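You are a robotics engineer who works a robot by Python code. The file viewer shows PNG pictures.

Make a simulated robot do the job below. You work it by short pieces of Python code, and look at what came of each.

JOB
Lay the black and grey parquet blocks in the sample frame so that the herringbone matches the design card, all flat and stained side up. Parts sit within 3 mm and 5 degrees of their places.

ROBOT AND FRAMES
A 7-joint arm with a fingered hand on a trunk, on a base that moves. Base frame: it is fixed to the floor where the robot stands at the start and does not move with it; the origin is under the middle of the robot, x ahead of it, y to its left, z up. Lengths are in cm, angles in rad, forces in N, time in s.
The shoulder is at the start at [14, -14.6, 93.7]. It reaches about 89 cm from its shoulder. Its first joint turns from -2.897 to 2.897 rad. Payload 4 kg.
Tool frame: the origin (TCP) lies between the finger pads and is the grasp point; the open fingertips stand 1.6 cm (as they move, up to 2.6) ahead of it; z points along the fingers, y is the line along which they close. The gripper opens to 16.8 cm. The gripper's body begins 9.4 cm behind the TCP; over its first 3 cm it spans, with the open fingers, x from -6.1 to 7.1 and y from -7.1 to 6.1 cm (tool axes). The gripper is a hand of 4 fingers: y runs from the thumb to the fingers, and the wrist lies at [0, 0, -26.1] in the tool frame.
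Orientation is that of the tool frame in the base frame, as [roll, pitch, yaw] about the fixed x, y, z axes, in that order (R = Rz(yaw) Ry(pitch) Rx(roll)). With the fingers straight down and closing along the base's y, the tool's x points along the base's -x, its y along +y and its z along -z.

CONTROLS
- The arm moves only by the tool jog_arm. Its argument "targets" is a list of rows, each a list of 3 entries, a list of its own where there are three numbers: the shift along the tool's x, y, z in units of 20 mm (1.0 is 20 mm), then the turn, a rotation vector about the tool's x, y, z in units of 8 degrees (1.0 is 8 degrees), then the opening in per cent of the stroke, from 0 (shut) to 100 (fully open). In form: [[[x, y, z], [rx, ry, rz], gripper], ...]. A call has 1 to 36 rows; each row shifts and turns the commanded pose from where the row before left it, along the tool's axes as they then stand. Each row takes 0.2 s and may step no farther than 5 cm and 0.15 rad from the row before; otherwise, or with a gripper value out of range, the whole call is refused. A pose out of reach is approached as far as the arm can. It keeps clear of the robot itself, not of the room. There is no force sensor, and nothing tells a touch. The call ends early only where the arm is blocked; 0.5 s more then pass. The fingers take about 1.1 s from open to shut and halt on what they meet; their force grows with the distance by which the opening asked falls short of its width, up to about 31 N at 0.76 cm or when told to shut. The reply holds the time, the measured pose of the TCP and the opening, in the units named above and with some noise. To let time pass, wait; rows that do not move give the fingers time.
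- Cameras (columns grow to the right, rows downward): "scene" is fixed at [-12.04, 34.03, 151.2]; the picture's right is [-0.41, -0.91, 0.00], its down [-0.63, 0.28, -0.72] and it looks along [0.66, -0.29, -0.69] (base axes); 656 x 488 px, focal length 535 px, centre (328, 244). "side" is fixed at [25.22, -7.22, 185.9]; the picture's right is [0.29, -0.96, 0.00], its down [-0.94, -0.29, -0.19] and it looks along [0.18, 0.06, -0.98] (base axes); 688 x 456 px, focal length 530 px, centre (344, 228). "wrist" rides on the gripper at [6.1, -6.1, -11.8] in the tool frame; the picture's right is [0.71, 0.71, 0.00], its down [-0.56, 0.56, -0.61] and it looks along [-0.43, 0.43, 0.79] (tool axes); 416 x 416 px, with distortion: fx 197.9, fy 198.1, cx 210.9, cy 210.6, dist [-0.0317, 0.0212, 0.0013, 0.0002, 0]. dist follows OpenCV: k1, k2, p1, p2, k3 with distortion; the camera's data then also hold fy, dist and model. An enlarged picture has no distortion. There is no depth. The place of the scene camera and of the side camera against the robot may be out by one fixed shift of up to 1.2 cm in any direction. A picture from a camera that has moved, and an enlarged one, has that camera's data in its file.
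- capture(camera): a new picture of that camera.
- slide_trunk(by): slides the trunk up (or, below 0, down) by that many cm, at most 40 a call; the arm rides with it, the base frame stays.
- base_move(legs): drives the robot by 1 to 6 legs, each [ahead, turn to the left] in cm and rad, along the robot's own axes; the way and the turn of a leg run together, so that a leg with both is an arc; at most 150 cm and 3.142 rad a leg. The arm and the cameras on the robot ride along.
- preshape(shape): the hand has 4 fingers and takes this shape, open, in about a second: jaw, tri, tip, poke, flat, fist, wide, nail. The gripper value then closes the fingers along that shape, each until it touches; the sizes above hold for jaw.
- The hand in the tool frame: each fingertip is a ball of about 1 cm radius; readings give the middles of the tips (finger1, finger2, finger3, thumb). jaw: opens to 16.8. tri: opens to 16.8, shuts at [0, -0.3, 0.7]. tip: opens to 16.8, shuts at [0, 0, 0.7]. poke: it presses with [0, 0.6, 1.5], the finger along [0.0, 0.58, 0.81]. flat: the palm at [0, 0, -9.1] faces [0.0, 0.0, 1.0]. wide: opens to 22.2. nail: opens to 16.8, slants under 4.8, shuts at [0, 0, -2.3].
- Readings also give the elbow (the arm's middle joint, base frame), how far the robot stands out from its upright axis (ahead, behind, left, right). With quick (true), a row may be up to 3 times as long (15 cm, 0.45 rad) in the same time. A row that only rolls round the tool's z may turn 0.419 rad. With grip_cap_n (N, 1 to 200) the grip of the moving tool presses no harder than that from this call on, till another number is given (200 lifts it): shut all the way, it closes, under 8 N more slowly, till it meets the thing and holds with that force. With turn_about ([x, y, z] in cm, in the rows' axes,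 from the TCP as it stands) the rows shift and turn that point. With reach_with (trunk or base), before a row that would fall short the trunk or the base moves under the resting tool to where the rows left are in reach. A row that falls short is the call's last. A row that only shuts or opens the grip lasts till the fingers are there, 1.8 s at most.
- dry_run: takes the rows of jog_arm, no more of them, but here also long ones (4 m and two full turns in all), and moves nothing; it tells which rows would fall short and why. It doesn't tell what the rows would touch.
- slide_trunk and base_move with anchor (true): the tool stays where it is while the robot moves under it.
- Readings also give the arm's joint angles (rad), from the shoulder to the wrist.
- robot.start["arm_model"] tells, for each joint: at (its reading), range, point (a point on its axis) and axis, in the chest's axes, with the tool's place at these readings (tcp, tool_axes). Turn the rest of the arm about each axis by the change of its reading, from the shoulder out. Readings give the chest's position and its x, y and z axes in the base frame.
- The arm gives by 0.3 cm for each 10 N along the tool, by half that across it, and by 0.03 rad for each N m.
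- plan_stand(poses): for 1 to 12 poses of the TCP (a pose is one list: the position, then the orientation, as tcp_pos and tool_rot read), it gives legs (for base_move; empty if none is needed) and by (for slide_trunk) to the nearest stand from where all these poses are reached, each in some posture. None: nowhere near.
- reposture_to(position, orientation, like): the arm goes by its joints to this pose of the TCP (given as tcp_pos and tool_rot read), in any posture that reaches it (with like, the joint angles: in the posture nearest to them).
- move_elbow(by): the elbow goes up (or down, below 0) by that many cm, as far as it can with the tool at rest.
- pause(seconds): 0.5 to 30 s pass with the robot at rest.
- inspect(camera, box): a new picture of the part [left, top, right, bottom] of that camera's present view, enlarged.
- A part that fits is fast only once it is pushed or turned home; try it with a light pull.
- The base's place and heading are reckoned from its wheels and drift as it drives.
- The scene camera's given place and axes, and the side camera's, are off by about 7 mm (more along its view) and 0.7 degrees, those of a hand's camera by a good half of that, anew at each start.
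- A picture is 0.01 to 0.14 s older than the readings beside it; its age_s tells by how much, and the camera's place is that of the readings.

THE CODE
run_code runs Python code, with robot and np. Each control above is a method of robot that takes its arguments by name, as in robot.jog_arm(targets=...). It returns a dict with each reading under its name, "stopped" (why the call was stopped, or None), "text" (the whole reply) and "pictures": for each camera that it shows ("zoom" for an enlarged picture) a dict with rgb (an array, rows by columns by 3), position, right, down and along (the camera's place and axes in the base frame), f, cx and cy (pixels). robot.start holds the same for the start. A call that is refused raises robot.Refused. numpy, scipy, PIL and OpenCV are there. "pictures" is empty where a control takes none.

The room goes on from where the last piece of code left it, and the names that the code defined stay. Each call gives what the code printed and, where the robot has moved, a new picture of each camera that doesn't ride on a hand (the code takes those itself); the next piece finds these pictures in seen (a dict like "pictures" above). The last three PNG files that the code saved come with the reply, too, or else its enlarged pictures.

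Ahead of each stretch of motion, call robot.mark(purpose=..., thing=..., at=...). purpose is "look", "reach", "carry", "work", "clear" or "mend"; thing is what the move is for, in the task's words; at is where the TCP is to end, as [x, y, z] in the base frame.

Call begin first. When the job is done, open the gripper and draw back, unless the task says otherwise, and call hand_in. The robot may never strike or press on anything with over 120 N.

Request:
begin()

```text
The code runs in /workdir/runs/start0.
time: 0.0
tcp_pos: [38.42, -29.81, 105.53]
tool_rot: [3.141, 0.0, 3.14]
opening: 16.8
shape: jaw
fingertips: [[9.3, 0.06, 0.71], [-0.07, 9.19, 0.74], [-9.29, 0.06, 0.62], [-0.07, -9.31, 0.73]]
joint angles: [1.072, -0.309, -0.044, 1.614, -0.899, 1.571, -1.433]
elbow: [15.89, -16.36, 127.77]
trunk travel left (down, up): [-50.0, 9.0]
robot x, y, heading: [-0.34, 0.28, 0.0]
stands out: [49.0, 25.5, 26.7, 40.3]
chest position: [0.07, -0.16, 101.54]
chest axes: [[1.0, 0.0, 0.0], [0.0, 1.0, 0.0001], [0.0, -0.0001, 1.0]]
at 0 s; pictures: scene, side
```

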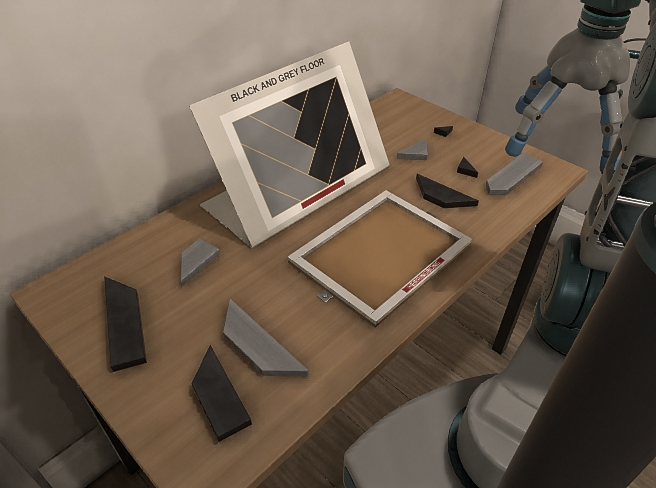

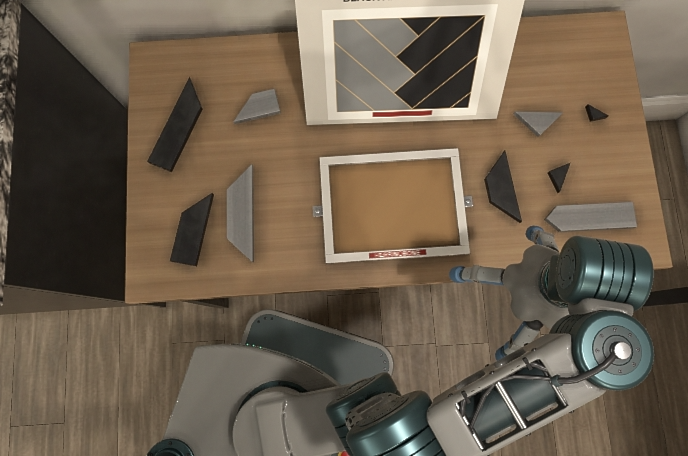

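```python
import numpy as np, json
from PIL import Image
print(robot.start.keys())
for k,v in robot.start.items():
    if k!='pictures': print(k, v)
for k,v in robot.start['pictures'].items():
    print(k,{a:b for a,b in v.items() if a!='rgb'})
z1=robot.inspect(camera='side',box=[310,0,510,133])
print(z1['text'])
Image.fromarray(z1['pictures']['zoom']['rgb']).save('card_side.png')
z2=robot.inspect(camera='scene',box=[180,30,400,250])
Image.fromarray(z2['pictures']['zoom']['rgb']).save('card_scene.png')
print({a:b for a,b in z2['pictures']['zoom'].items() if a!='rgb'}, z2['pictures']['zoom']['rgb'].shape)
```

```text
dict_keys(['stopped', 'text', 'time', 'tcp_pos', 'tool_rot', 'opening', 'shape', 'fingertips', 'joint angles', 'elbow', 'trunk travel left (down, up)', 'robot x, y, heading', 'stands out', 'chest position', 'chest axes', 'pictures', 'arm_model'])
stopped None
text time: 0.0
tcp_pos: [38.42, -29.81, 105.53]
tool_rot: [3.141, 0.0, 3.14]
opening: 16.8
shape: jaw
fingertips: [[9.3, 0.06, 0.71], [-0.07, 9.19, 0.74], [-9.29, 0.06, 0.62], [-0.07, -9.31, 0.73]]
joint angles: [1.072, -0.309, -0.044, 1.614, -0.899, 1.571, -1.433]
elbow: [15.89, -16.36, 127.77]
trunk travel left (down, up): [-50.0, 9.0]
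robot x, y, heading: [-0.34, 0.28, 0.0]
stands out: [49.0, 25.5, 26.7, 40.3]
chest position: [0.07, -0.16, 101.54]
chest axes: [[1.0, 0.0, 0.0], [0.0, 1.0, 0.0001], [0.0, -0.0001, 1.0]]
time 0.0
tcp_pos [38.42, -29.81, 105.53]
tool_rot [3.141, 0.0, 3.14]
opening 16.8
shape jaw
fingertips [[9.3, 0.06, 0.71], [-0.07, 9.19, 0.74], [-9.29, 0.06, 0.62], [-0.07, -9.31, 0.73]]
joint angles [1.072, -0.309, -0.044, 1.614, -0.899, 1.571, -1.433]
elbow [15.89, -16.36, 127.77]
trunk travel left (down, up) [-50.0, 9.0]
robot x, y, heading [-0.34, 0.28, 0.0]
stands out [49.0, 25.5, 26.7, 40.3]
chest position [0.07, -0.16, 101.54]
chest axes [[1.0, 0.0, 0.0], [0.0, 1.0, 0.0001], [0.0, -0.0001, 1.0]]
arm_model {'at': [1.07076, -0.30962, -0.04311, 1.61391, -0.89972, 1.5708, -1.43222], 'range': [[-2.86234, 2.86234], [-2.35619, 2.35619], [-1.46608, 2.05949], [0.03491, 2.56563], [-1.46608, 1.46608], [-2.00713, 2.00713], [-3.00197, 3.00197]], 'point': [[6.0, 0.0, -15.97], [13.96, -14.56, -7.97], [13.96, -14.56, 0.01], [15.74, -16.26, 26.37], [31.05, -30.85, 29.96], [38.47, -29.82, 29.96], [38.47, -29.82, 22.96]], 'axis': [[0.0, -0.0001, -1.0], [0.0, -0.0001, -1.0], [0.6898, 0.724, 0.0], [0.6898, 0.724, 0.0], [0.0, 0.0, -1.0], [-0.138, 0.9904, 0.0], [0.0, 0.0, -1.0]], 'slides': [False, False, False, False, False, False, False], 'tcp': [38.47, -29.82, 3.88], 'tool_axes': [[-1.0, 0.0001, 0.0], [0.0001, 1.0, 0.0], [0.0, 0.0, -1.0]]}
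scene {'position': array([-12.04,  34.03, 151.2 ]), 'right': array([-0.4085, -0.9128,  0.    ]), 'down': array([-0.6324,  0.283 , -0.7211]), 'along': array([ 0.6582, -0.2945, -0.6928]), 'f': 535.1, 'cx': 328.0, 'cy': 244.0, 'age_s': 0.114}
wrist {'position': array([ 32.39, -35.94, 117.36]), 'right': array([-7.060e-01,  7.083e-01, -3.000e-04]), 'down': array([0.5589, 0.5573, 0.6142]), 'along': array([ 0.4351,  0.4334, -0.7892]), 'f': 197.9, 'cx': 210.9, 'cy': 210.6, 'fy': 198.1, 'dist': array([-0.0317,  0.0212,  0.0013,  0.0002,  0.    ]), 'model': 'radial', 'age_s': 0.115}
side {'position': array([ 25.22,  -7.22, 185.9 ]), 'right': array([ 0.2931, -0.9561,  0.    ]), 'down': array([-0.9388, -0.2878, -0.1891]), 'along': array([ 0.1808,  0.0554, -0.982 ]), 'f': 529.7, 'cx': 344.0, 'cy': 228.0, 'age_s': 0.109}
3.43 times; it has an f, cx and cy of its own
{'position': array([-12.04,  34.03, 151.2 ]), 'right': array([-0.4085, -0.9128,  0.    ]), 'down': array([-0.6324,  0.283 , -0.7211]), 'along': array([ 0.6582, -0.2945, -0.6928]), 'f': 1186.9, 'cx': 412.3, 'cy': 474.7, 'age_s': 0.114} (488, 656, 3)
at 0 s; pictures: card_side.png, card_scene.png
```

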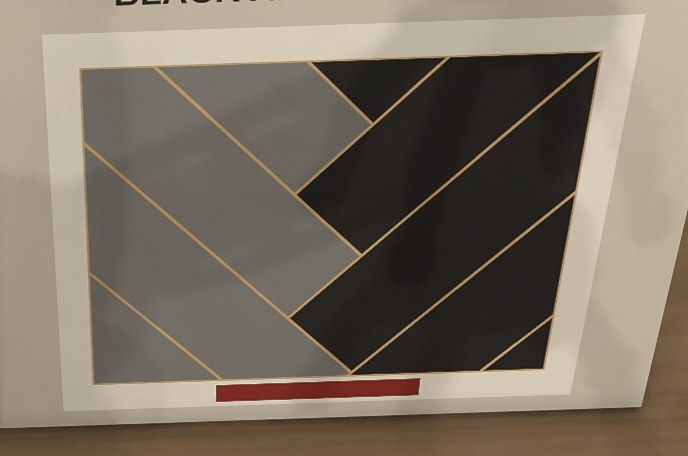

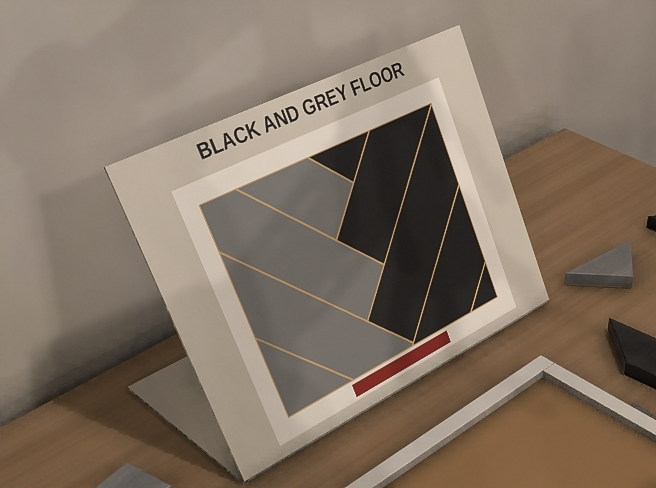

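```python
Z={}
def zoom(name,cam,box,save=True):
    z=robot.inspect(camera=cam,box=box)['pictures']['zoom']
    Z[name]=z
    if save: Image.fromarray(z['rgb']).save(name+'.png')
    print(name,z['f'],z['cx'],z['cy'],z['rgb'].shape)
    return z
Z['card_side']=z1['pictures']['zoom'];Z['card_scene']=z2['pictures']['zoom']
zoom('s_frame','side',[295,138,495,271])
zoom('s_left','side',[90,65,400,275])
zoom('s_right','side',[465,95,675,240]);
```

```text
s_frame 1816.0 169.1 308.6 (456, 688, 3)
s_left 1150.1 559.0 353.9 (456, 688, 3)
s_right 1665.7 -366.7 418.3 (456, 688, 3)
at 0 s; pictures: s_frame.png, s_left.png, s_right.png
```

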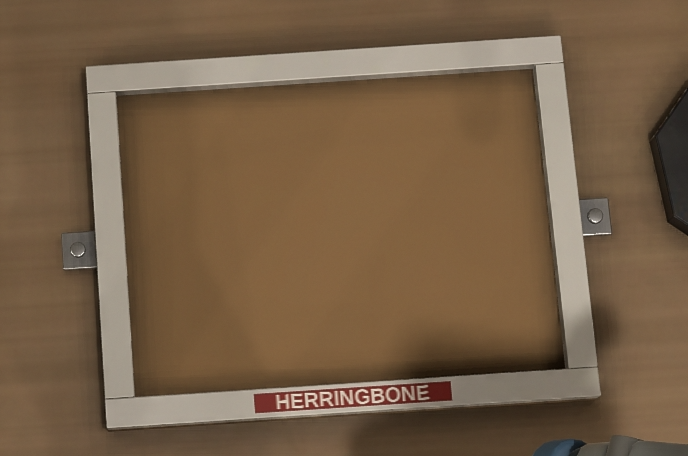

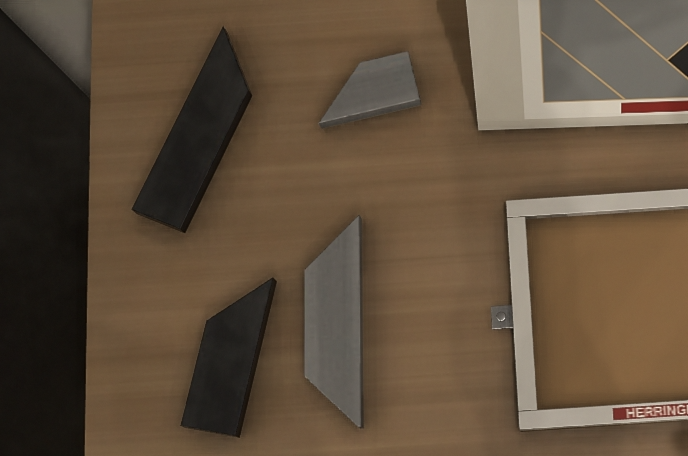

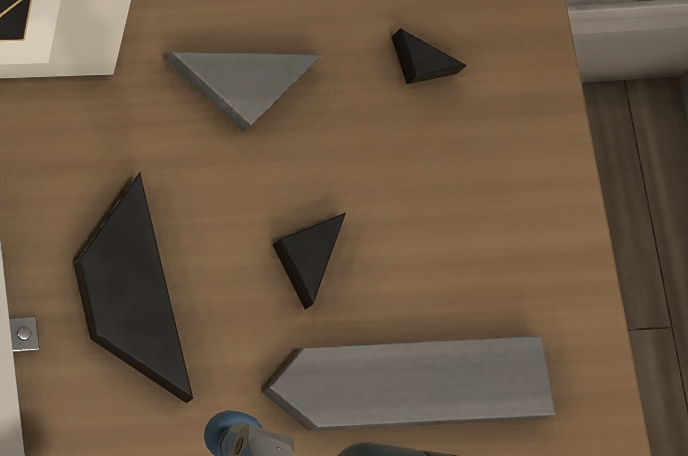

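```python
def zc(name,cam,c,mag=6,save=False):
    W,H=(688,456) if cam=='side' else ((656,488) if cam=='scene' else (416,416))
    w,h=W/mag,H/mag
    box=[c[0]-w/2,c[1]-h/2,c[0]+w/2,c[1]+h/2]
    return zoom(name,cam,[round(b) for b in box],save)
def sheet(names,fn,cols=2):
    ims=[Z[n]['rgb'] for n in names]
    h=max(i.shape[0] for i in ims);w=max(i.shape[1] for i in ims)
    rows=(len(ims)+cols-1)//cols
    S=np.zeros((rows*h,cols*w,3),np.uint8)
    for k,i in enumerate(ims):
        S[(k//cols)*h:(k//cols)*h+i.shape[0],(k%cols)*w:(k%cols)*w+i.shape[1]]=i
    Image.fromarray(S).save(fn)
zc('sB1','side',(175,124),4.2,True)
zc('sG3','side',(257,106),6,True)
zc('sB2G2','side',(215,215),4,True);
```

```text
sB1 2222.0 1053.0 664.3 (456, 688, 3)
sG3 3178.0 866.0 960.0 (456, 688, 3)
sB2G2 2118.7 860.0 280.0 (456, 688, 3)
at 0 s; pictures: sB1.png, sG3.png, sB2G2.png
```

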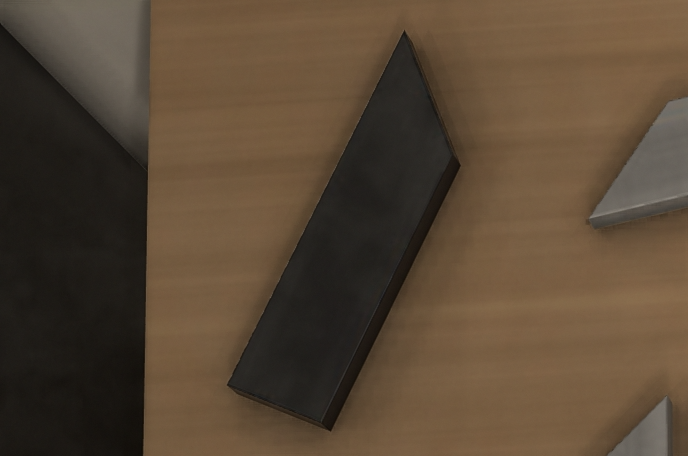

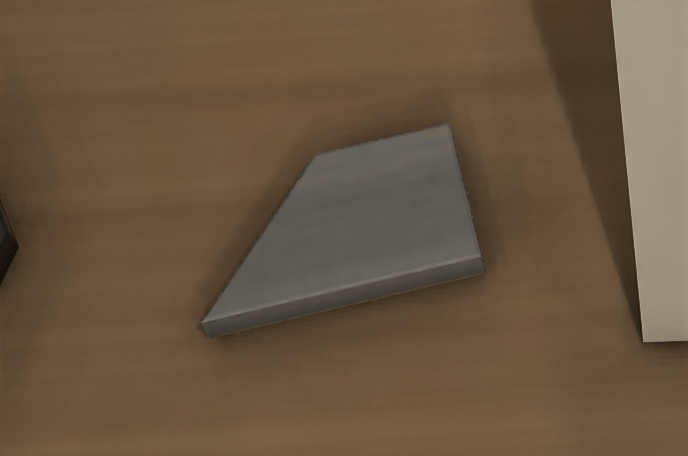

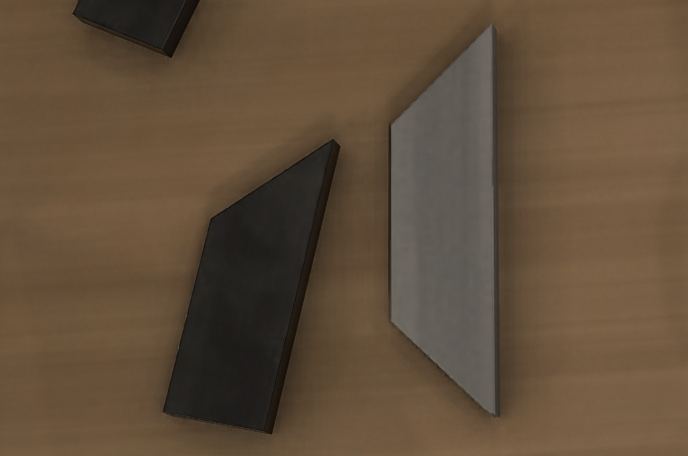

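```python
zoom('c_left1','scene',[85,225,275,385])
zoom('c_left2','scene',[160,290,370,450])
zoom('c_frame','scene',[280,180,485,335]);
```

```text
c_left1 1632.0 779.4 58.0 (488, 656, 3)
c_left2 1632.0 520.1 -140.3 (488, 656, 3)
c_frame 1684.6 156.4 201.5 (488, 656, 3)
at 0 s; pictures: c_left1.png, c_left2.png, c_frame.png
```

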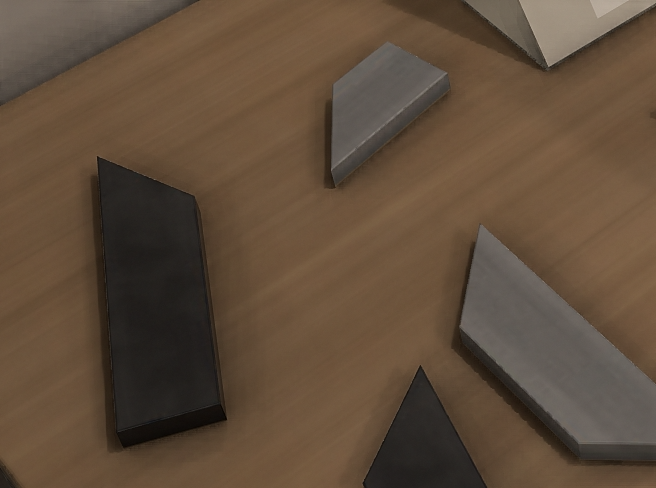

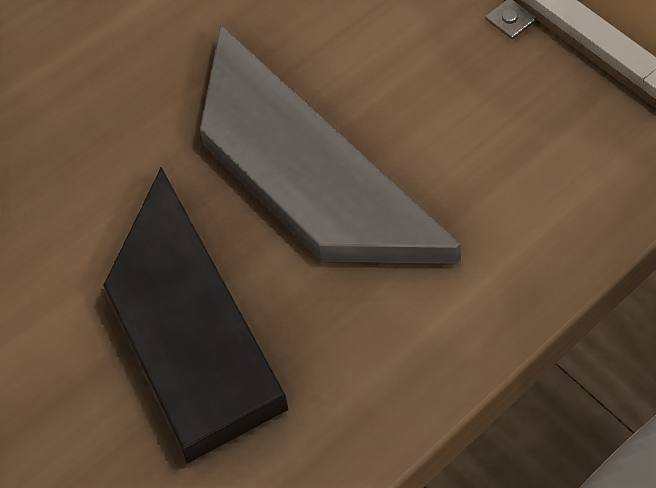

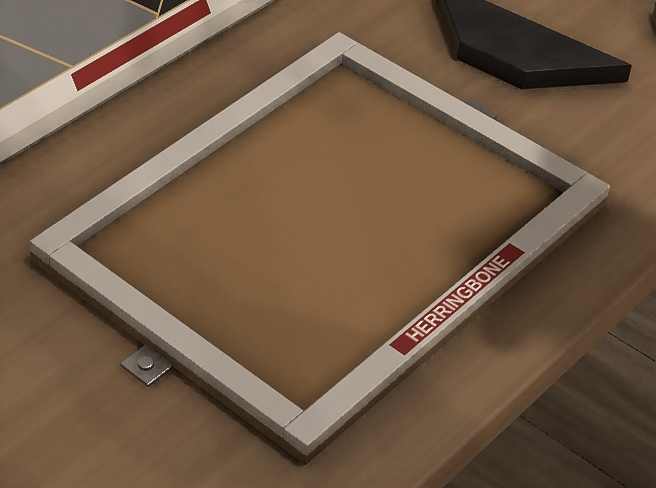

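```python
zoom('c_right','scene',[390,105,555,225])
zoom('s_r1','side',[505,90,625,170])
zoom('s_r2','side',[475,140,645,245]);
```

```text
c_right 2127.3 -246.5 558.1 (488, 656, 3)
s_r1 3019.1 -915.7 786.6 (456, 688, 3)
s_r2 2143.6 -530.2 371.7 (456, 688, 3)
at 0 s; pictures: c_right.png, s_r1.png, s_r2.png
```

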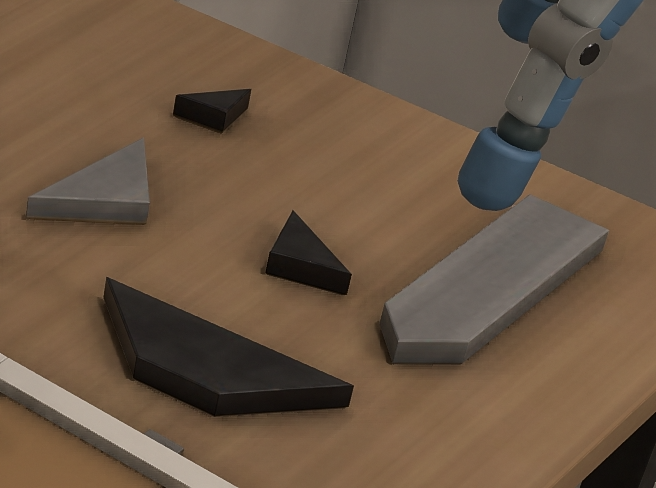

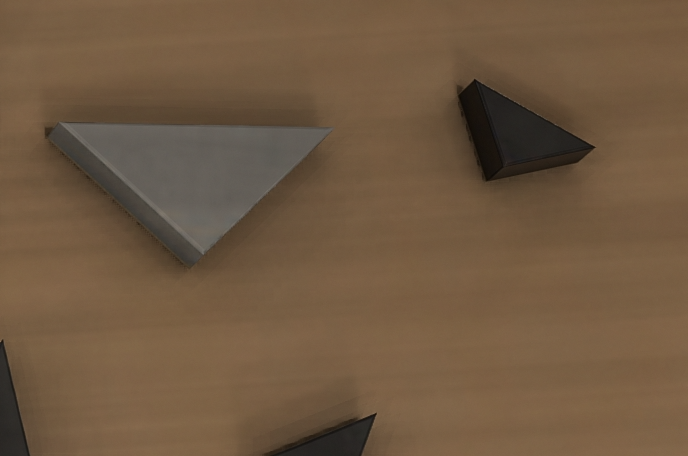

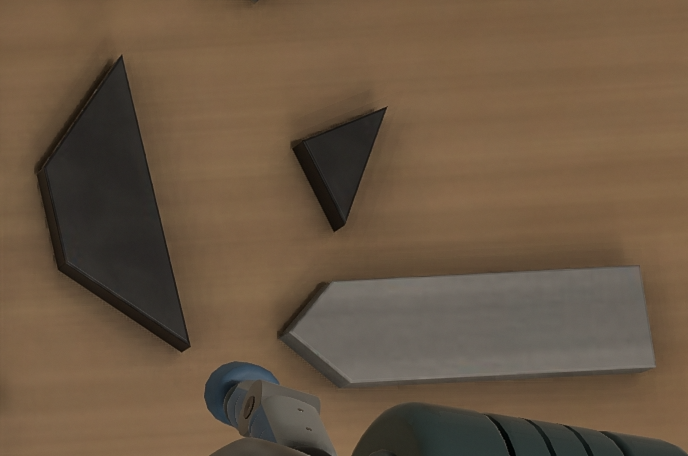

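```python
def ray(p,uv):
    d=p['along']+p['right']*(uv[0]-p['cx'])/p['f']+p['down']*(uv[1]-p['cy'])/p['f']
    return p['position'],d/np.linalg.norm(d)
def tri(obs):
    A=np.zeros((3,3));b=np.zeros(3)
    R=[ray(Z[n],uv) for n,uv in obs]
    for o,d in R:
        M=np.eye(3)-np.outer(d,d);A+=M;b+=M@o
    x=np.linalg.solve(A,b)
    return x,[np.linalg.norm(np.cross(x-o,d)) for o,d in R]
corr={
'F_TL':[('s_frame',(86,67)),('c_frame',(30,242))],
'F_TR':[('s_frame',(561,36)),('c_frame',(340,32))],
'F_BR':[('s_frame',(600,396)),('c_frame',(609,187))],
'F_BL':[('s_frame',(106,428)),('c_frame',(306,447))],
'B1a':[('sB1',(405,31)),('c_left1',(97,156))],
'B1b':[('sB1',(455,155)),('c_left1',(195,196))],
'B1c':[('sB1',(324,423)),('c_left1',(221,404))],
'B1d':[('sB1',(227,384)),('c_left1',(117,432))],
'G3a':[('sG3',(201,322)),('c_left1',(332,172))],
'G3b':[('sG3',(315,155)),('c_left1',(333,84))],
'G3c':[('sG3',(448,124)),('c_left1',(388,42))],
'G3d':[('sG3',(479,256)),('c_left1',(448,73))],
'G2a':[('sB2G2',(491,25)),('c_left2',(222,25))],
'G2b':[('sB2G2',(391,125)),('c_left2',(201,130))],
'G2c':[('sB2G2',(391,321)),('c_left2',(320,245))],
'G2d':[('sB2G2',(495,415)),('c_left2',(460,246))],
'B2a':[('sB2G2',(333,139)),('c_left2',(161,167))],
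'B2b':[('sB2G2',(211,218)),('c_left2',(104,286))],
'B2c':[('sB2G2',(163,411)),('c_left2',(184,449))],
'B2d':[('sB2G2',(265,431)),('c_left2',(285,394))],
'G1a':[('s_r1',(61,123)),('c_right',(28,198))],
'G1b':[('s_r1',(332,128)),('c_right',(143,139))],
'G1c':[('s_r1',(204,254)),('c_right',(149,202))],
'B5a':[('s_r1',(476,80)),('c_right',(176,95))],
'B5b':[('s_r1',(595,147)),('c_right',(251,89))],
'B5c':[('s_r1',(504,166)),('c_right',(226,110))],
'B3a':[('s_r2',(122,55)),('c_right',(107,277))],
'B3b':[('s_r2',(46,169)),('c_right',(137,358))],
'B3c':[('s_r2',(66,262)),('c_right',(218,394))],
'B3d':[('s_r2',(190,346)),('c_right',(353,386))],
'B4a':[('s_r2',(387,107)),('c_right',(293,210))],
'B4b':[('s_r2',(302,141)),('c_right',(269,254))],
'B4c':[('s_r2',(345,225)),('c_right',(351,274))],
'G4a':[('s_r2',(640,266)),('c_right',(529,196))],
'G4b':[('s_r2',(656,366)),('c_right',(608,231))],
'G4c':[('s_r2',(350,383)),('c_right',(468,343))],
'G4d':[('s_r2',(288,333)),('c_right',(398,342))],
'G4e':[('s_r2',(331,282)),('c_right',(384,304))],
}
for k,o in corr.items():
    x,r=tri(o);print(k,x.round(2),np.round(r,2))
w=robot.capture(camera='wrist')['pictures']['wrist'];Z['w0']=w
Image.fromarray(w['rgb']).resize((832,832),Image.LANCZOS).save('w0.png')
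```

```text
F_TL [59.91  9.63 74.47] [1.02 1.02]
F_TR [ 71.01 -19.02  74.34] [1.08 1.08]
F_BR [ 49.05 -27.29  74.5 ] [1.08 1.08]
F_BL [38.05  1.3  74.69] [0.97 0.97]
B1a [69.42 43.91 74.46] [1.13 1.13]
B1b [63.49 38.84 74.44] [1.11 1.11]
B1c [47.4  40.21 74.46] [1.06 1.06]
B1d [47.82 45.73 74.59] [1. 1.]
G3a [62.18 30.72 74.36] [1. 1.]
G3b [69.69 28.82 74.57] [1.07 1.07]
G3c [72.43 24.46 74.37] [1.05 1.05]
G3d [67.68 21.6  74.53] [1.02 1.02]
G2a [53.94 23.39 74.73] [0.99 0.99]
G2b [47.01 26.77 74.52] [0.96 0.96]
G2c [36.8  23.07 74.72] [0.94 0.94]
G2d [33.71 16.14 74.6 ] [0.95 0.95]
B2a [45.34 29.53 74.62] [0.99 0.99]
B2b [39.25 34.34 74.5 ] [0.94 0.94]
B2c [28.65 33.   74.59] [0.87 0.87]
B2d [29.31 27.51 74.65] [0.96 0.96]
G1a [ 83.47 -29.05  73.9 ] [1.2 1.2]
G1b [ 86.41 -39.36  73.87] [1.18 1.18]
G1c [ 79.68 -35.63  74.16] [1.19 1.19]
B5a [ 90.12 -44.33  73.86] [1.25 1.25]
B5b [ 88.72 -49.41  73.86] [1.24 1.24]
B5c [ 86.69 -46.01  74.23] [1.24 1.24]
B3a [ 73.85 -28.98  74.25] [1.14 1.14]
B3b [ 66.4  -26.57  74.21] [1.17 1.17]
B3c [ 61.6  -28.88  74.39] [1.11 1.11]
B3d [ 59.08 -36.29  74.41] [1.12 1.12]
B4a [ 75.27 -43.47  74.16] [1.19 1.19]
B4b [ 72.07 -39.52  74.04] [1.17 1.17]
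B4c [ 68.07 -42.7   74.27] [1.19 1.19]
G4a [ 70.66 -58.38  73.98] [1.26 1.26]
G4b [ 65.44 -60.2   74.14] [1.23 1.23]
G4c [ 59.66 -44.85  74.36] [1.15 1.15]
G4d [ 61.3  -41.08  74.45] [1.15 1.15]
G4e [ 64.75 -42.67  74.32] [1.17 1.17]
at 0 s; pictures: w0.png
```

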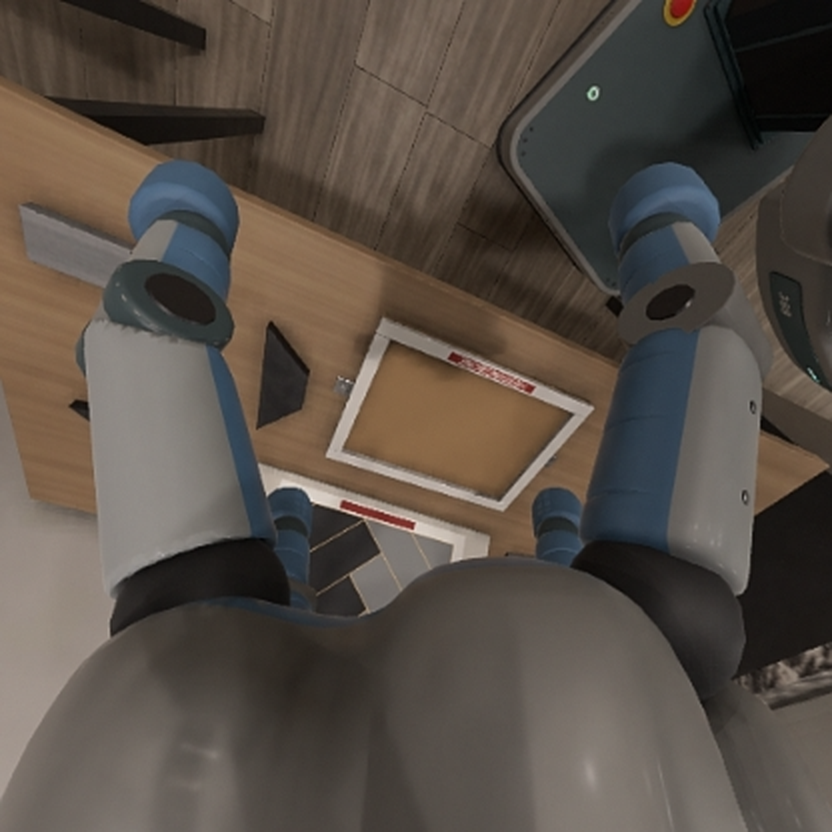

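```python
zc('cF1','scene',(305,260),6);zc('cF2','scene',(388,200),6);zc('cF3','scene',(455,240),6);zc('cF4','scene',(375,310),6)
sheet(['cF1','cF2','cF4','cF3'],'cF.png')
zc('sF1','side',(345,175),6);zc('sF2','side',(430,170),6);zc('sF3','side',(440,235),6);zc('sF4','side',(350,240),6)
sheet(['sF1','sF2','sF4','sF3'],'sF.png')
```

```text
cF1 3184.3 464.9 148.8 (488, 656, 3)
cF2 3184.3 -29.1 505.9 (488, 656, 3)
cF3 3184.3 -427.8 267.8 (488, 656, 3)
cF4 3184.3 48.3 -148.8 (488, 656, 3)
sF1 3178.0 338.0 546.0 (456, 688, 3)
sF2 3178.0 -172.0 576.0 (456, 688, 3)
sF3 3178.0 -232.0 186.0 (456, 688, 3)
sF4 3178.0 308.0 156.0 (456, 688, 3)
at 0 s; pictures: cF.png, sF.png
```

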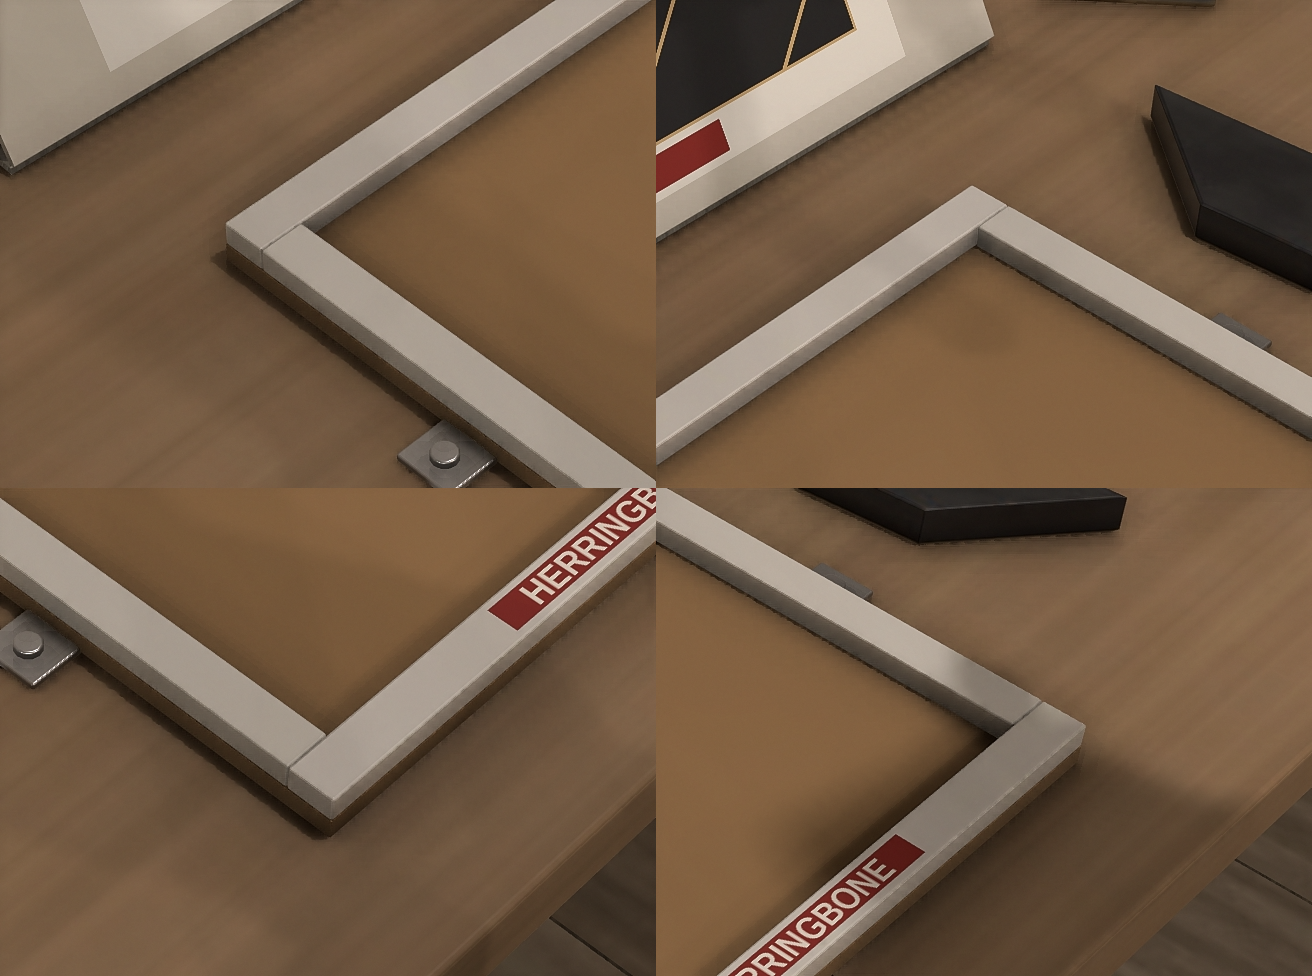

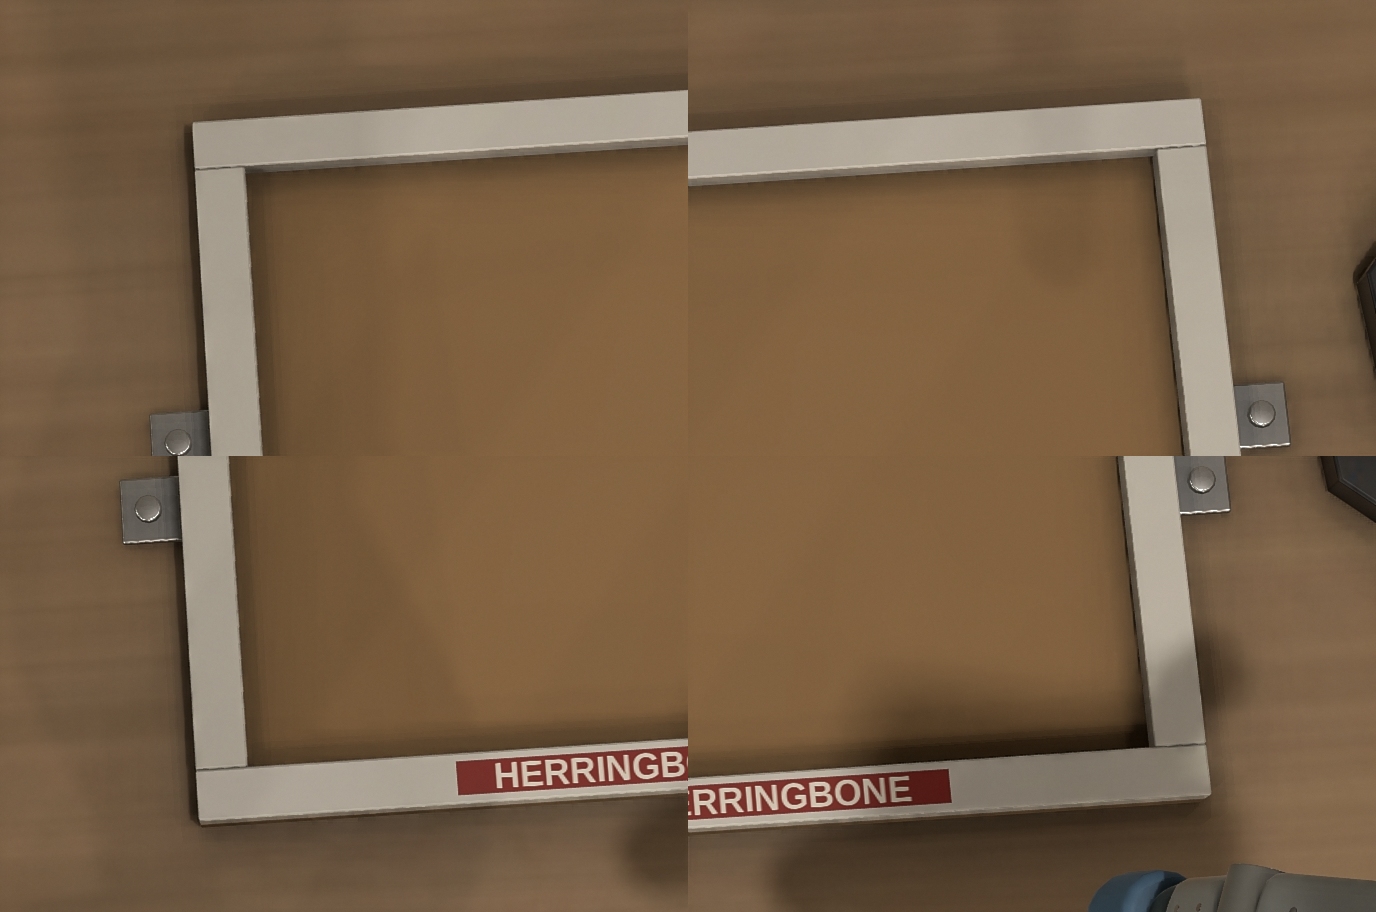

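```python
zoom('w_frame','wrist',[120,130,310,280])
zc('s_hand','side',(510,295),3,True)
zc('c_hand','scene',(570,110),3,True);
```

```text
w_frame 428.6 198.9 220.6 (416, 416, 3)
s_hand 1584.4 -152.6 27.6 (456, 688, 3)
Traceback (most recent call last):
  File "code8", line 4, in <module>
    zc('c_hand','scene',(570,110),3,True);
    ~~^^^^^^^^^^^^^^^^^^^^^^^^^^^^^^^^^^^
  File "code3", line 6, in zc
    return zoom(name,cam,[round(b) for b in box],save)
  File "code2", line 4, in zoom
    z=robot.inspect(camera=cam,box=box)['pictures']['zoom']
      ~~~~~~~~~~~~~^^^^^^^^^^^^^^^^^^^^
Refused: 679 is not a number from 0 to 656
at 0 s; pictures: w_frame.png, s_hand.png
```

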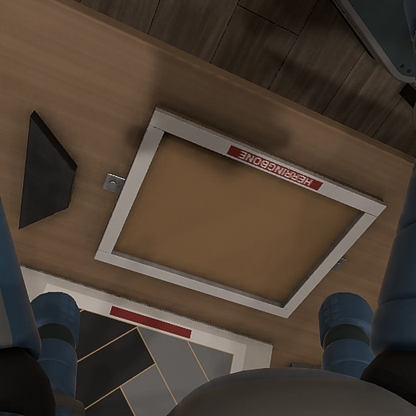

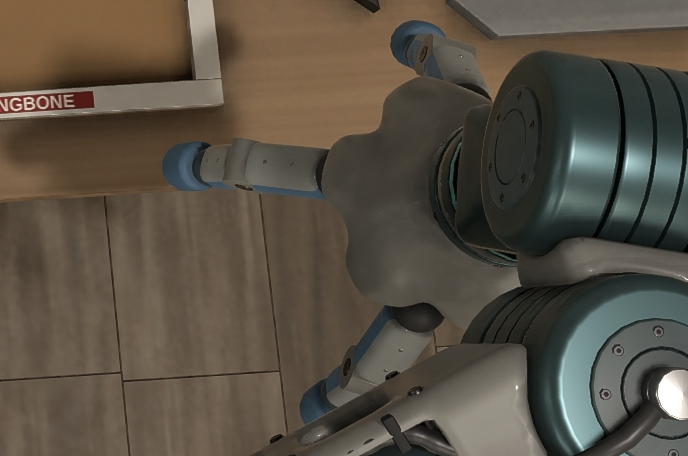

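```python
def zc(name,cam,c,mag=6,save=False):
    W,H=(688,456) if cam=='side' else ((656,488) if cam=='scene' else (416,416))
    w,h=round(W/mag),round(H/mag)
    x=int(np.clip(round(c[0]-w/2),0,W-w));y=int(np.clip(round(c[1]-h/2),0,H-h))
    return zoom(name,cam,[x,y,x+w,y+h],save)
from scipy.spatial.transform import Rotation as Rot
def proj(p,X):
    d=np.atleast_2d(X)-p['position']
    return np.stack([p['cx']+p['f']*(d@p['right'])/(d@p['along']),p['cy']+p['f']*(d@p['down'])/(d@p['along'])],-1)
zc('c_hand','scene',(570,110),3,True)
st=robot.start
R0=Rot.from_euler('xyz',st['tool_rot']).as_matrix()
tips=np.array(st['tcp_pos'])+np.array(st['fingertips'])@R0.T
print(tips)
print(proj(Z['s_hand'],tips));print(proj(Z['c_hand'],tips))
zc('wF1','wrist',(190,180),5);zc('wF2','wrist',(275,205),5);zc('wF3','wrist',(240,245),5);zc('wF4','wrist',(160,205),5)
sheet(['wF1','wF2','wF4','wF3'],'wF.png')
```

```text
c_hand 1601.9 -326.0 646.7 (488, 656, 3)
[[ 29.12010802 -29.73476763 104.82003568]
 [ 38.50463709 -20.61968619 104.79544662]
 [ 47.71008436 -29.76442839 104.91003567]
 [ 38.475173   -39.11966541 104.79448252]]
[[301.60198048 391.2612636 ]
 [172.93877435 158.5875306 ]
 [388.93926009  40.87168568]
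 [526.05016237 265.90311307]]
[[524.02011272 428.38630096]
 [248.57078059 372.19666235]
 [274.79065972 247.75398583]
 [524.05025072 293.23135225]]
wF1 984.2 315.3 364.0 (416, 416, 3)
wF2 981.3 -114.7 233.9 (416, 416, 3)
wF3 986.2 64.5 33.4 (416, 416, 3)
wF4 983.2 465.1 234.0 (416, 416, 3)
at 0 s; pictures: c_hand.png, wF.png
```

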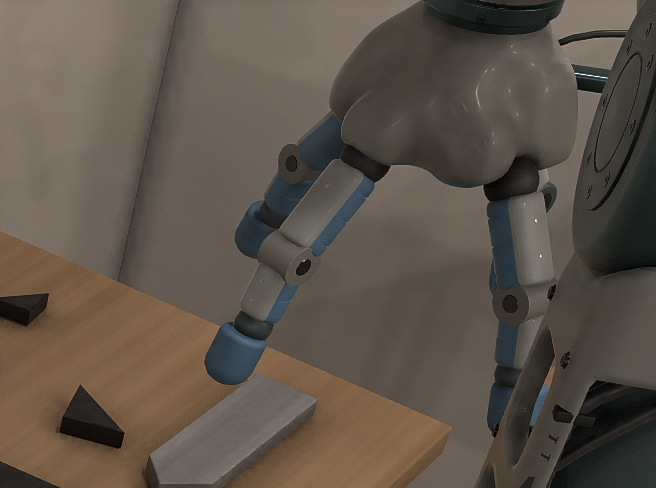

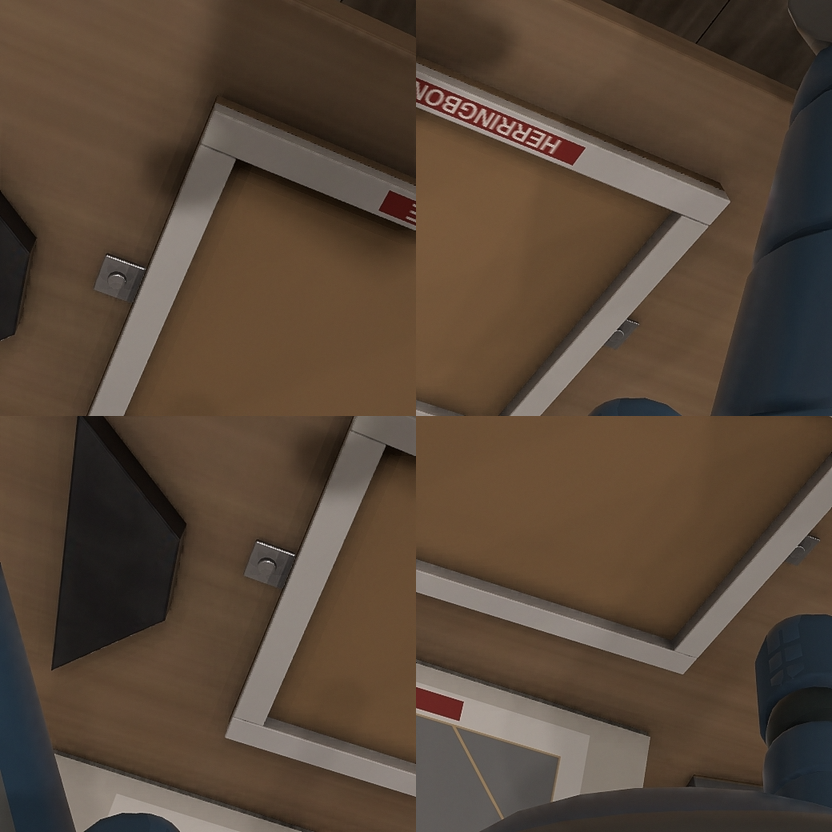

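```python
from scipy.optimize import least_squares
def camof(n):
    return 'side' if n.startswith('s') or n=='card_side' else ('wrist' if n.startswith('w') else 'scene')
def Rc(p): 
    M=np.stack([p['right'],p['down'],p['along']],1);u,s,vt=np.linalg.svd(M);return u@vt
def corrected(p,c):
    R=Rc(p);q=dict(p);q['position']=p['position']+R@c[:3]
    R2=R@Rot.from_rotvec(c[3:6]).as_matrix()
    q['right'],q['down'],q['along']=R2.T
    return q
obs=dict(corr)
obs['F_TL']=[('sF1',(193,122.5)),('cF1',(226,222)),('wF3',(684-416,673-416))]
obs['F_TR']=[('sF2',(1201-688,98.5)),('cF2',(972-656,186)),('wF4',(225,738-416))]
obs['F_BR']=[('sF3',(1211-688,795-456)),('cF3',(1085-656,726-488)),('wF1',(214,109))]
obs['F_BL']=[('sF4',(199,822-456)),('cF4',(334,803-488)),('wF2',(730-416,201))]
obs['Fi_TL']=[('sF1',(245,167)),('cF1',(302,224)),('wF3',(674-416,650-416))]
obs['Fi_TR']=[('sF2',(1157-688,149)),('cF2',(979-656,228)),('wF4',(264,725-416))]
obs['Fi_BR']=[('sF3',(1155-688,746-456)),('cF3',(1013-656,725-488)),('wF1',(235,158))]
obs['Fi_BL']=[('sF4',(247,766-456)),('cF4',(326,735-488)),('wF2',(682-416,214))]
obs['B3a']=corr['B3a']+[('wF4',(52,669-416))]
obs['B3b']=corr['B3b']+[('wF4',(164,620-416))]
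known=[('s_hand',(183,166),tips[1]),('s_hand',(410,43),tips[2]),('c_hand',(231,360),tips[1]),('c_hand',(257,235),tips[2])]
names=list(obs)
def unpack(x):
    C={'side':x[0:6],'scene':x[6:12],'wrist':x[12:18]}
    zb,zf=x[18:20]
    P={n:np.array([x[20+2*i],x[21+2*i],zf if n.startswith('F') else zb]) for i,n in enumerate(names)}
    return C,P
def res(x):
    C,P=unpack(x);r=[]
    cc={}
    def cam(n):
        if n not in cc: cc[n]=corrected(Z[n],C[camof(n)])
        return cc[n]
    for n in names:
        for im,uv in obs[n]:
            r+=list((proj(cam(im),P[n])[0]-uv)/1.0)
    for im,uv,X in known: r+=list((proj(cam(im),X)[0]-uv)/4.0)
    for k in ('side','scene'):
        r+=list(C[k][:3]/0.9)+list(C[k][3:]/0.009)
    r+=list(C['wrist'][:3]/0.3)+list(C['wrist'][3:]/0.005)
    return np.array(r)
x0=np.concatenate([np.zeros(18),[74.4,74.4]]+[tri(obs[n])[0][:2] for n in names])
s=least_squares(res,x0)
C,P=unpack(s.x)
print(s.cost,len(s.fun));
for k in C: print(k,C[k].round(4))
cov=np.linalg.inv(s.jac.T@s.jac);print(np.sqrt(np.diag(cov))[:24].round(3))
for n in names: print(n,P[n].round(2),[ (proj(corrected(Z[im],C[camof(im)]),P[n])[0]-uv).round(1).tolist() for im,uv in obs[n]])
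for im,uv,X in known: print((proj(corrected(Z[im],C[camof(im)]),X)[0]-uv))
```

```text
31.834712442410392 214
side [ 4.9970e-01  6.6600e-02  1.0327e+00  4.5000e-03 -1.2500e-02  1.0000e-03]
scene [0.2779 0.7798 0.6033 0.0033 0.0083 0.0032]
wrist [-9.050e-02 -2.689e-01 -4.222e-01  1.600e-03  1.500e-03 -1.000e-04]
[0.3   0.32  0.506 0.003 0.003 0.004 0.358 0.226 0.558 0.001 0.003 0.003
 0.189 0.183 0.171 0.003 0.003 0.003 0.331 0.327 0.261 0.266 0.289 0.181]
F_TL [59.16  9.62 75.19] [[0.2, -0.2], [0.2, 1.1], [-0.9, 1.0]]
F_TR [ 69.81 -18.48  75.19] [[-0.3, -0.0], [-0.1, -0.6], [0.1, -0.8]]
F_BR [ 48.26 -26.67  75.19] [[0.0, -0.2], [0.6, 0.5], [-0.2, 0.8]]
F_BL [37.57  1.45 75.19] [[0.0, -0.4], [-0.2, -0.5], [0.9, -1.2]]
B1a [68.69 43.41 75.14] [[-0.4, -0.4], [0.6, 0.2]]
B1b [62.79 38.42 75.14] [[-0.8, -0.4], [1.0, -0.1]]
B1c [46.92 39.84 75.14] [[-1.2, -0.4], [1.1, -0.4]]
B1d [47.42 45.34 75.14] [[0.4, 0.2], [-0.4, 0.1]]
G3a [61.45 30.41 75.14] [[0.1, 0.7], [-0.9, -1.3]]
G3b [68.93 28.54 75.14] [[0.4, -0.1], [-0.4, 0.9]]
G3c [71.51 24.21 75.14] [[0.1, 0.3], [-0.5, -0.4]]
G3d [66.88 21.43 75.14] [[0.5, 0.2], [-0.9, 0.4]]
G2a [53.42 23.25 75.14] [[0.9, -0.2], [-0.5, 1.0]]
G2b [46.5  26.6  75.14] [[0.0, 0.5], [-0.4, -0.5]]
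G2c [36.46 23.01 75.14] [[0.5, -0.3], [-0.2, 0.6]]
G2d [33.34 16.17 75.14] [[-0.6, -0.3], [0.6, -0.2]]
B2a [44.9  29.34 75.14] [[0.0, -0.2], [0.1, 0.2]]
B2b [38.85 34.1  75.14] [[-0.2, 0.6], [-0.3, -0.7]]
B2c [28.41 32.83 75.14] [[0.6, 0.6], [-0.7, -0.1]]
B2d [29.05 27.42 75.14] [[-0.3, -0.9], [0.8, 0.6]]
G1a [ 81.7  -28.3   75.14] [[-0.7, -0.2], [1.1, -1.1]]
G1b [ 84.49 -38.33  75.14] [[-0.0, 0.4], [-0.3, -0.7]]
G1c [ 78.1  -34.79  75.14] [[0.0, -0.3], [0.2, 0.6]]
B5a [ 88.05 -43.18  75.14] [[-0.2, -0.2], [0.4, 0.1]]
B5b [ 86.65 -48.12  75.14] [[0.1, 0.1], [-0.2, -0.0]]
B5c [ 84.91 -44.97  75.14] [[0.6, -0.5], [-0.3, 2.3]]
B3a [ 72.48 -28.31  75.14] [[0.3, 0.2], [0.1, 0.3], [0.0, 0.6]]
B3b [ 65.19 -25.9   75.14] [[-1.1, -1.0], [1.0, -0.8], [0.2, -0.9]]
B3c [ 60.54 -28.2   75.14] [[-0.0, -0.1], [0.1, 0.0]]
B3d [ 58.03 -35.47  75.14] [[0.2, 0.2], [-0.3, 0.0]]
B4a [ 73.74 -42.43  75.14] [[0.2, 0.1], [-0.3, 0.2]]
B4b [ 70.57 -38.51  75.14] [[-0.5, 0.3], [0.3, -1.0]]
B4c [ 66.75 -41.72  75.14] [[0.1, -0.2], [0.1, 0.3]]
G4a [ 69.04 -56.87  75.14] [[-0.5, 0.1], [0.4, -0.9]]
G4b [ 64.   -58.72  75.14] [[0.1, 0.5], [-0.4, -0.4]]
G4c [ 58.53 -43.83  75.14] [[0.2, 0.2], [-0.3, -0.0]]
G4d [ 60.2  -40.18  75.14] [[0.4, -0.1], [-0.3, 0.7]]
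G4e [ 63.52 -41.7   75.14] [[0.1, -0.1], [-0.0, 0.2]]
Fi_TL [58.09  7.32 75.19] [[-0.1, 0.1], [0.1, -0.4], [0.3, 0.0]]
Fi_TR [ 67.47 -17.47  75.19] [[-0.2, 0.8], [-0.4, -0.7], [-0.4, 0.3]]
Fi_BR [ 49.35 -24.4   75.19] [[0.5, 0.3], [-0.7, 0.4], [-0.1, -0.0]]
Fi_BL [39.92  0.44 75.19] [[-0.1, -0.1], [0.2, 0.1], [-0.0, 0.2]]
[5.14310569 0.11231525]
[-1.73565114  3.32991814]
[ 0.07725514 -0.75341706]
[-0.12577691  1.17873565]
at 0 s; pictures: none, as the robot has not moved
```

```python
import cv2
def cam(n): return corrected(Z[n],C[camof(n)])
def zof(n,pt,uv):
    r=least_squares(lambda z: proj(cam(n),np.array([pt[0],pt[1],z[0]]))[0]-uv,[pt[2]])
    return round(pt[2]-r.x[0],2),r.fun.round(1)
print('B1d',zof('c_left1',P['B1d'],(123,447)),'B1c',zof('c_left1',P['B1c'],(226,420)))
print('G2c',zof('c_left2',P['G2c'],(321,263)),'G2d',zof('c_left2',P['G2d'],(460,263)))
print('G4d',zof('c_right',P['G4d'],(394,362)),'G4c',zof('c_right',P['G4c'],(464,363)),'B3d',zof('c_right',P['B3d'],(350,406)), zof('c_right',P['G1c'],(148,222)))
print('frame inner',zof('cF2',P['Fi_TR'],(978-656,246)),'outer',zof('cF4',P['F_BL'],(333,819-488)),zof('cF4',P['F_BL'],(332,833-488)))
d=lambda a,b: np.linalg.norm(P[a]-P[b]).round(2)
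print('inner',d('Fi_TL','Fi_TR'),d('Fi_BL','Fi_BR'),d('Fi_TL','Fi_BL'),d('Fi_TR','Fi_BR'))
print('outer',d('F_TL','F_TR'),d('F_BL','F_BR'),d('F_TL','F_BL'),d('F_TR','F_BR'))
blocks={}
for b in ['B1','B2','B3','B4','B5','G1','G2','G3','G4']:
    ns=[n for n in names if n.startswith(b)]
    blocks[b]=np.array([P[n][:2] for n in ns])
    V=blocks[b];E=np.roll(V,-1,0)-V
    print(b,np.linalg.norm(E,axis=1).round(2),np.degrees(np.arctan2(E[:,1],E[:,0])).round(1))
zc('card1','side',(375,45),6);zc('card2','side',(445,45),6);zc('card3','side',(375,88),6);zc('card4','side',(445,88),6)
sheet(['card1','card2','card3','card4'],'card.png')
```

```text
B1d (np.float64(1.4), array([ 0.7, -0.3])) B1c (np.float64(1.48), array([ 2.3, -0.9]))
G2c (np.float64(1.66), array([ 1.3, -0.2])) G2d (np.float64(1.65), array([ 1.3, -0. ]))
G4d (np.float64(1.38), array([-1.4, -0.4])) G4c (np.float64(1.41), array([-2.1, -0.6])) B3d (np.float64(1.41), array([-2.2, -0.6])) (np.float64(1.42), array([-1.8, -0.3]))
frame inner (np.float64(0.9), array([-1.3, -0.1])) outer (np.float64(0.78), array([-1. , -0.1])) (np.float64(1.46), array([-1.4, -0.1]))
inner 26.51 26.57 19.43 19.41
outer 30.05 30.09 23.08 23.06
B1 [ 7.73 15.94  5.52 21.35] [-139.7  174.9   84.7   -5.2]
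B2 [ 7.69 10.52  5.45 15.96] [ 141.8 -173.1  -83.2    6.9]
B3 [ 7.68  5.2   7.69 16.13] [ 161.7 -153.6 -109.1   26.4]
B4 [5.04 4.98 7.02] [ 129.  -140.    -5.9]
B5 [5.13 3.6  3.61] [-105.8  118.9   29.7]
G1 [10.41  7.31  7.42] [-74.4 151.   60.9]
G2 [ 7.69 10.66  7.51 21.29] [ 154.2 -160.3 -114.6   19.4]
G3 [ 7.71  5.05  5.39 10.5 ] [ -14.   -59.2 -149.   121.2]
G4 [ 5.36 15.87  4.01  3.65 16.14] [-159.8  110.2   65.3  -24.5  -70. ]
card1 3168.8 155.5 1322.8 (456, 688, 3)
card2 3168.8 -263.2 1322.8 (456, 688, 3)
card3 3168.8 155.5 1065.6 (456, 688, 3)
card4 3168.8 -263.2 1065.6 (456, 688, 3)
at 0 s; pictures: card.png
```

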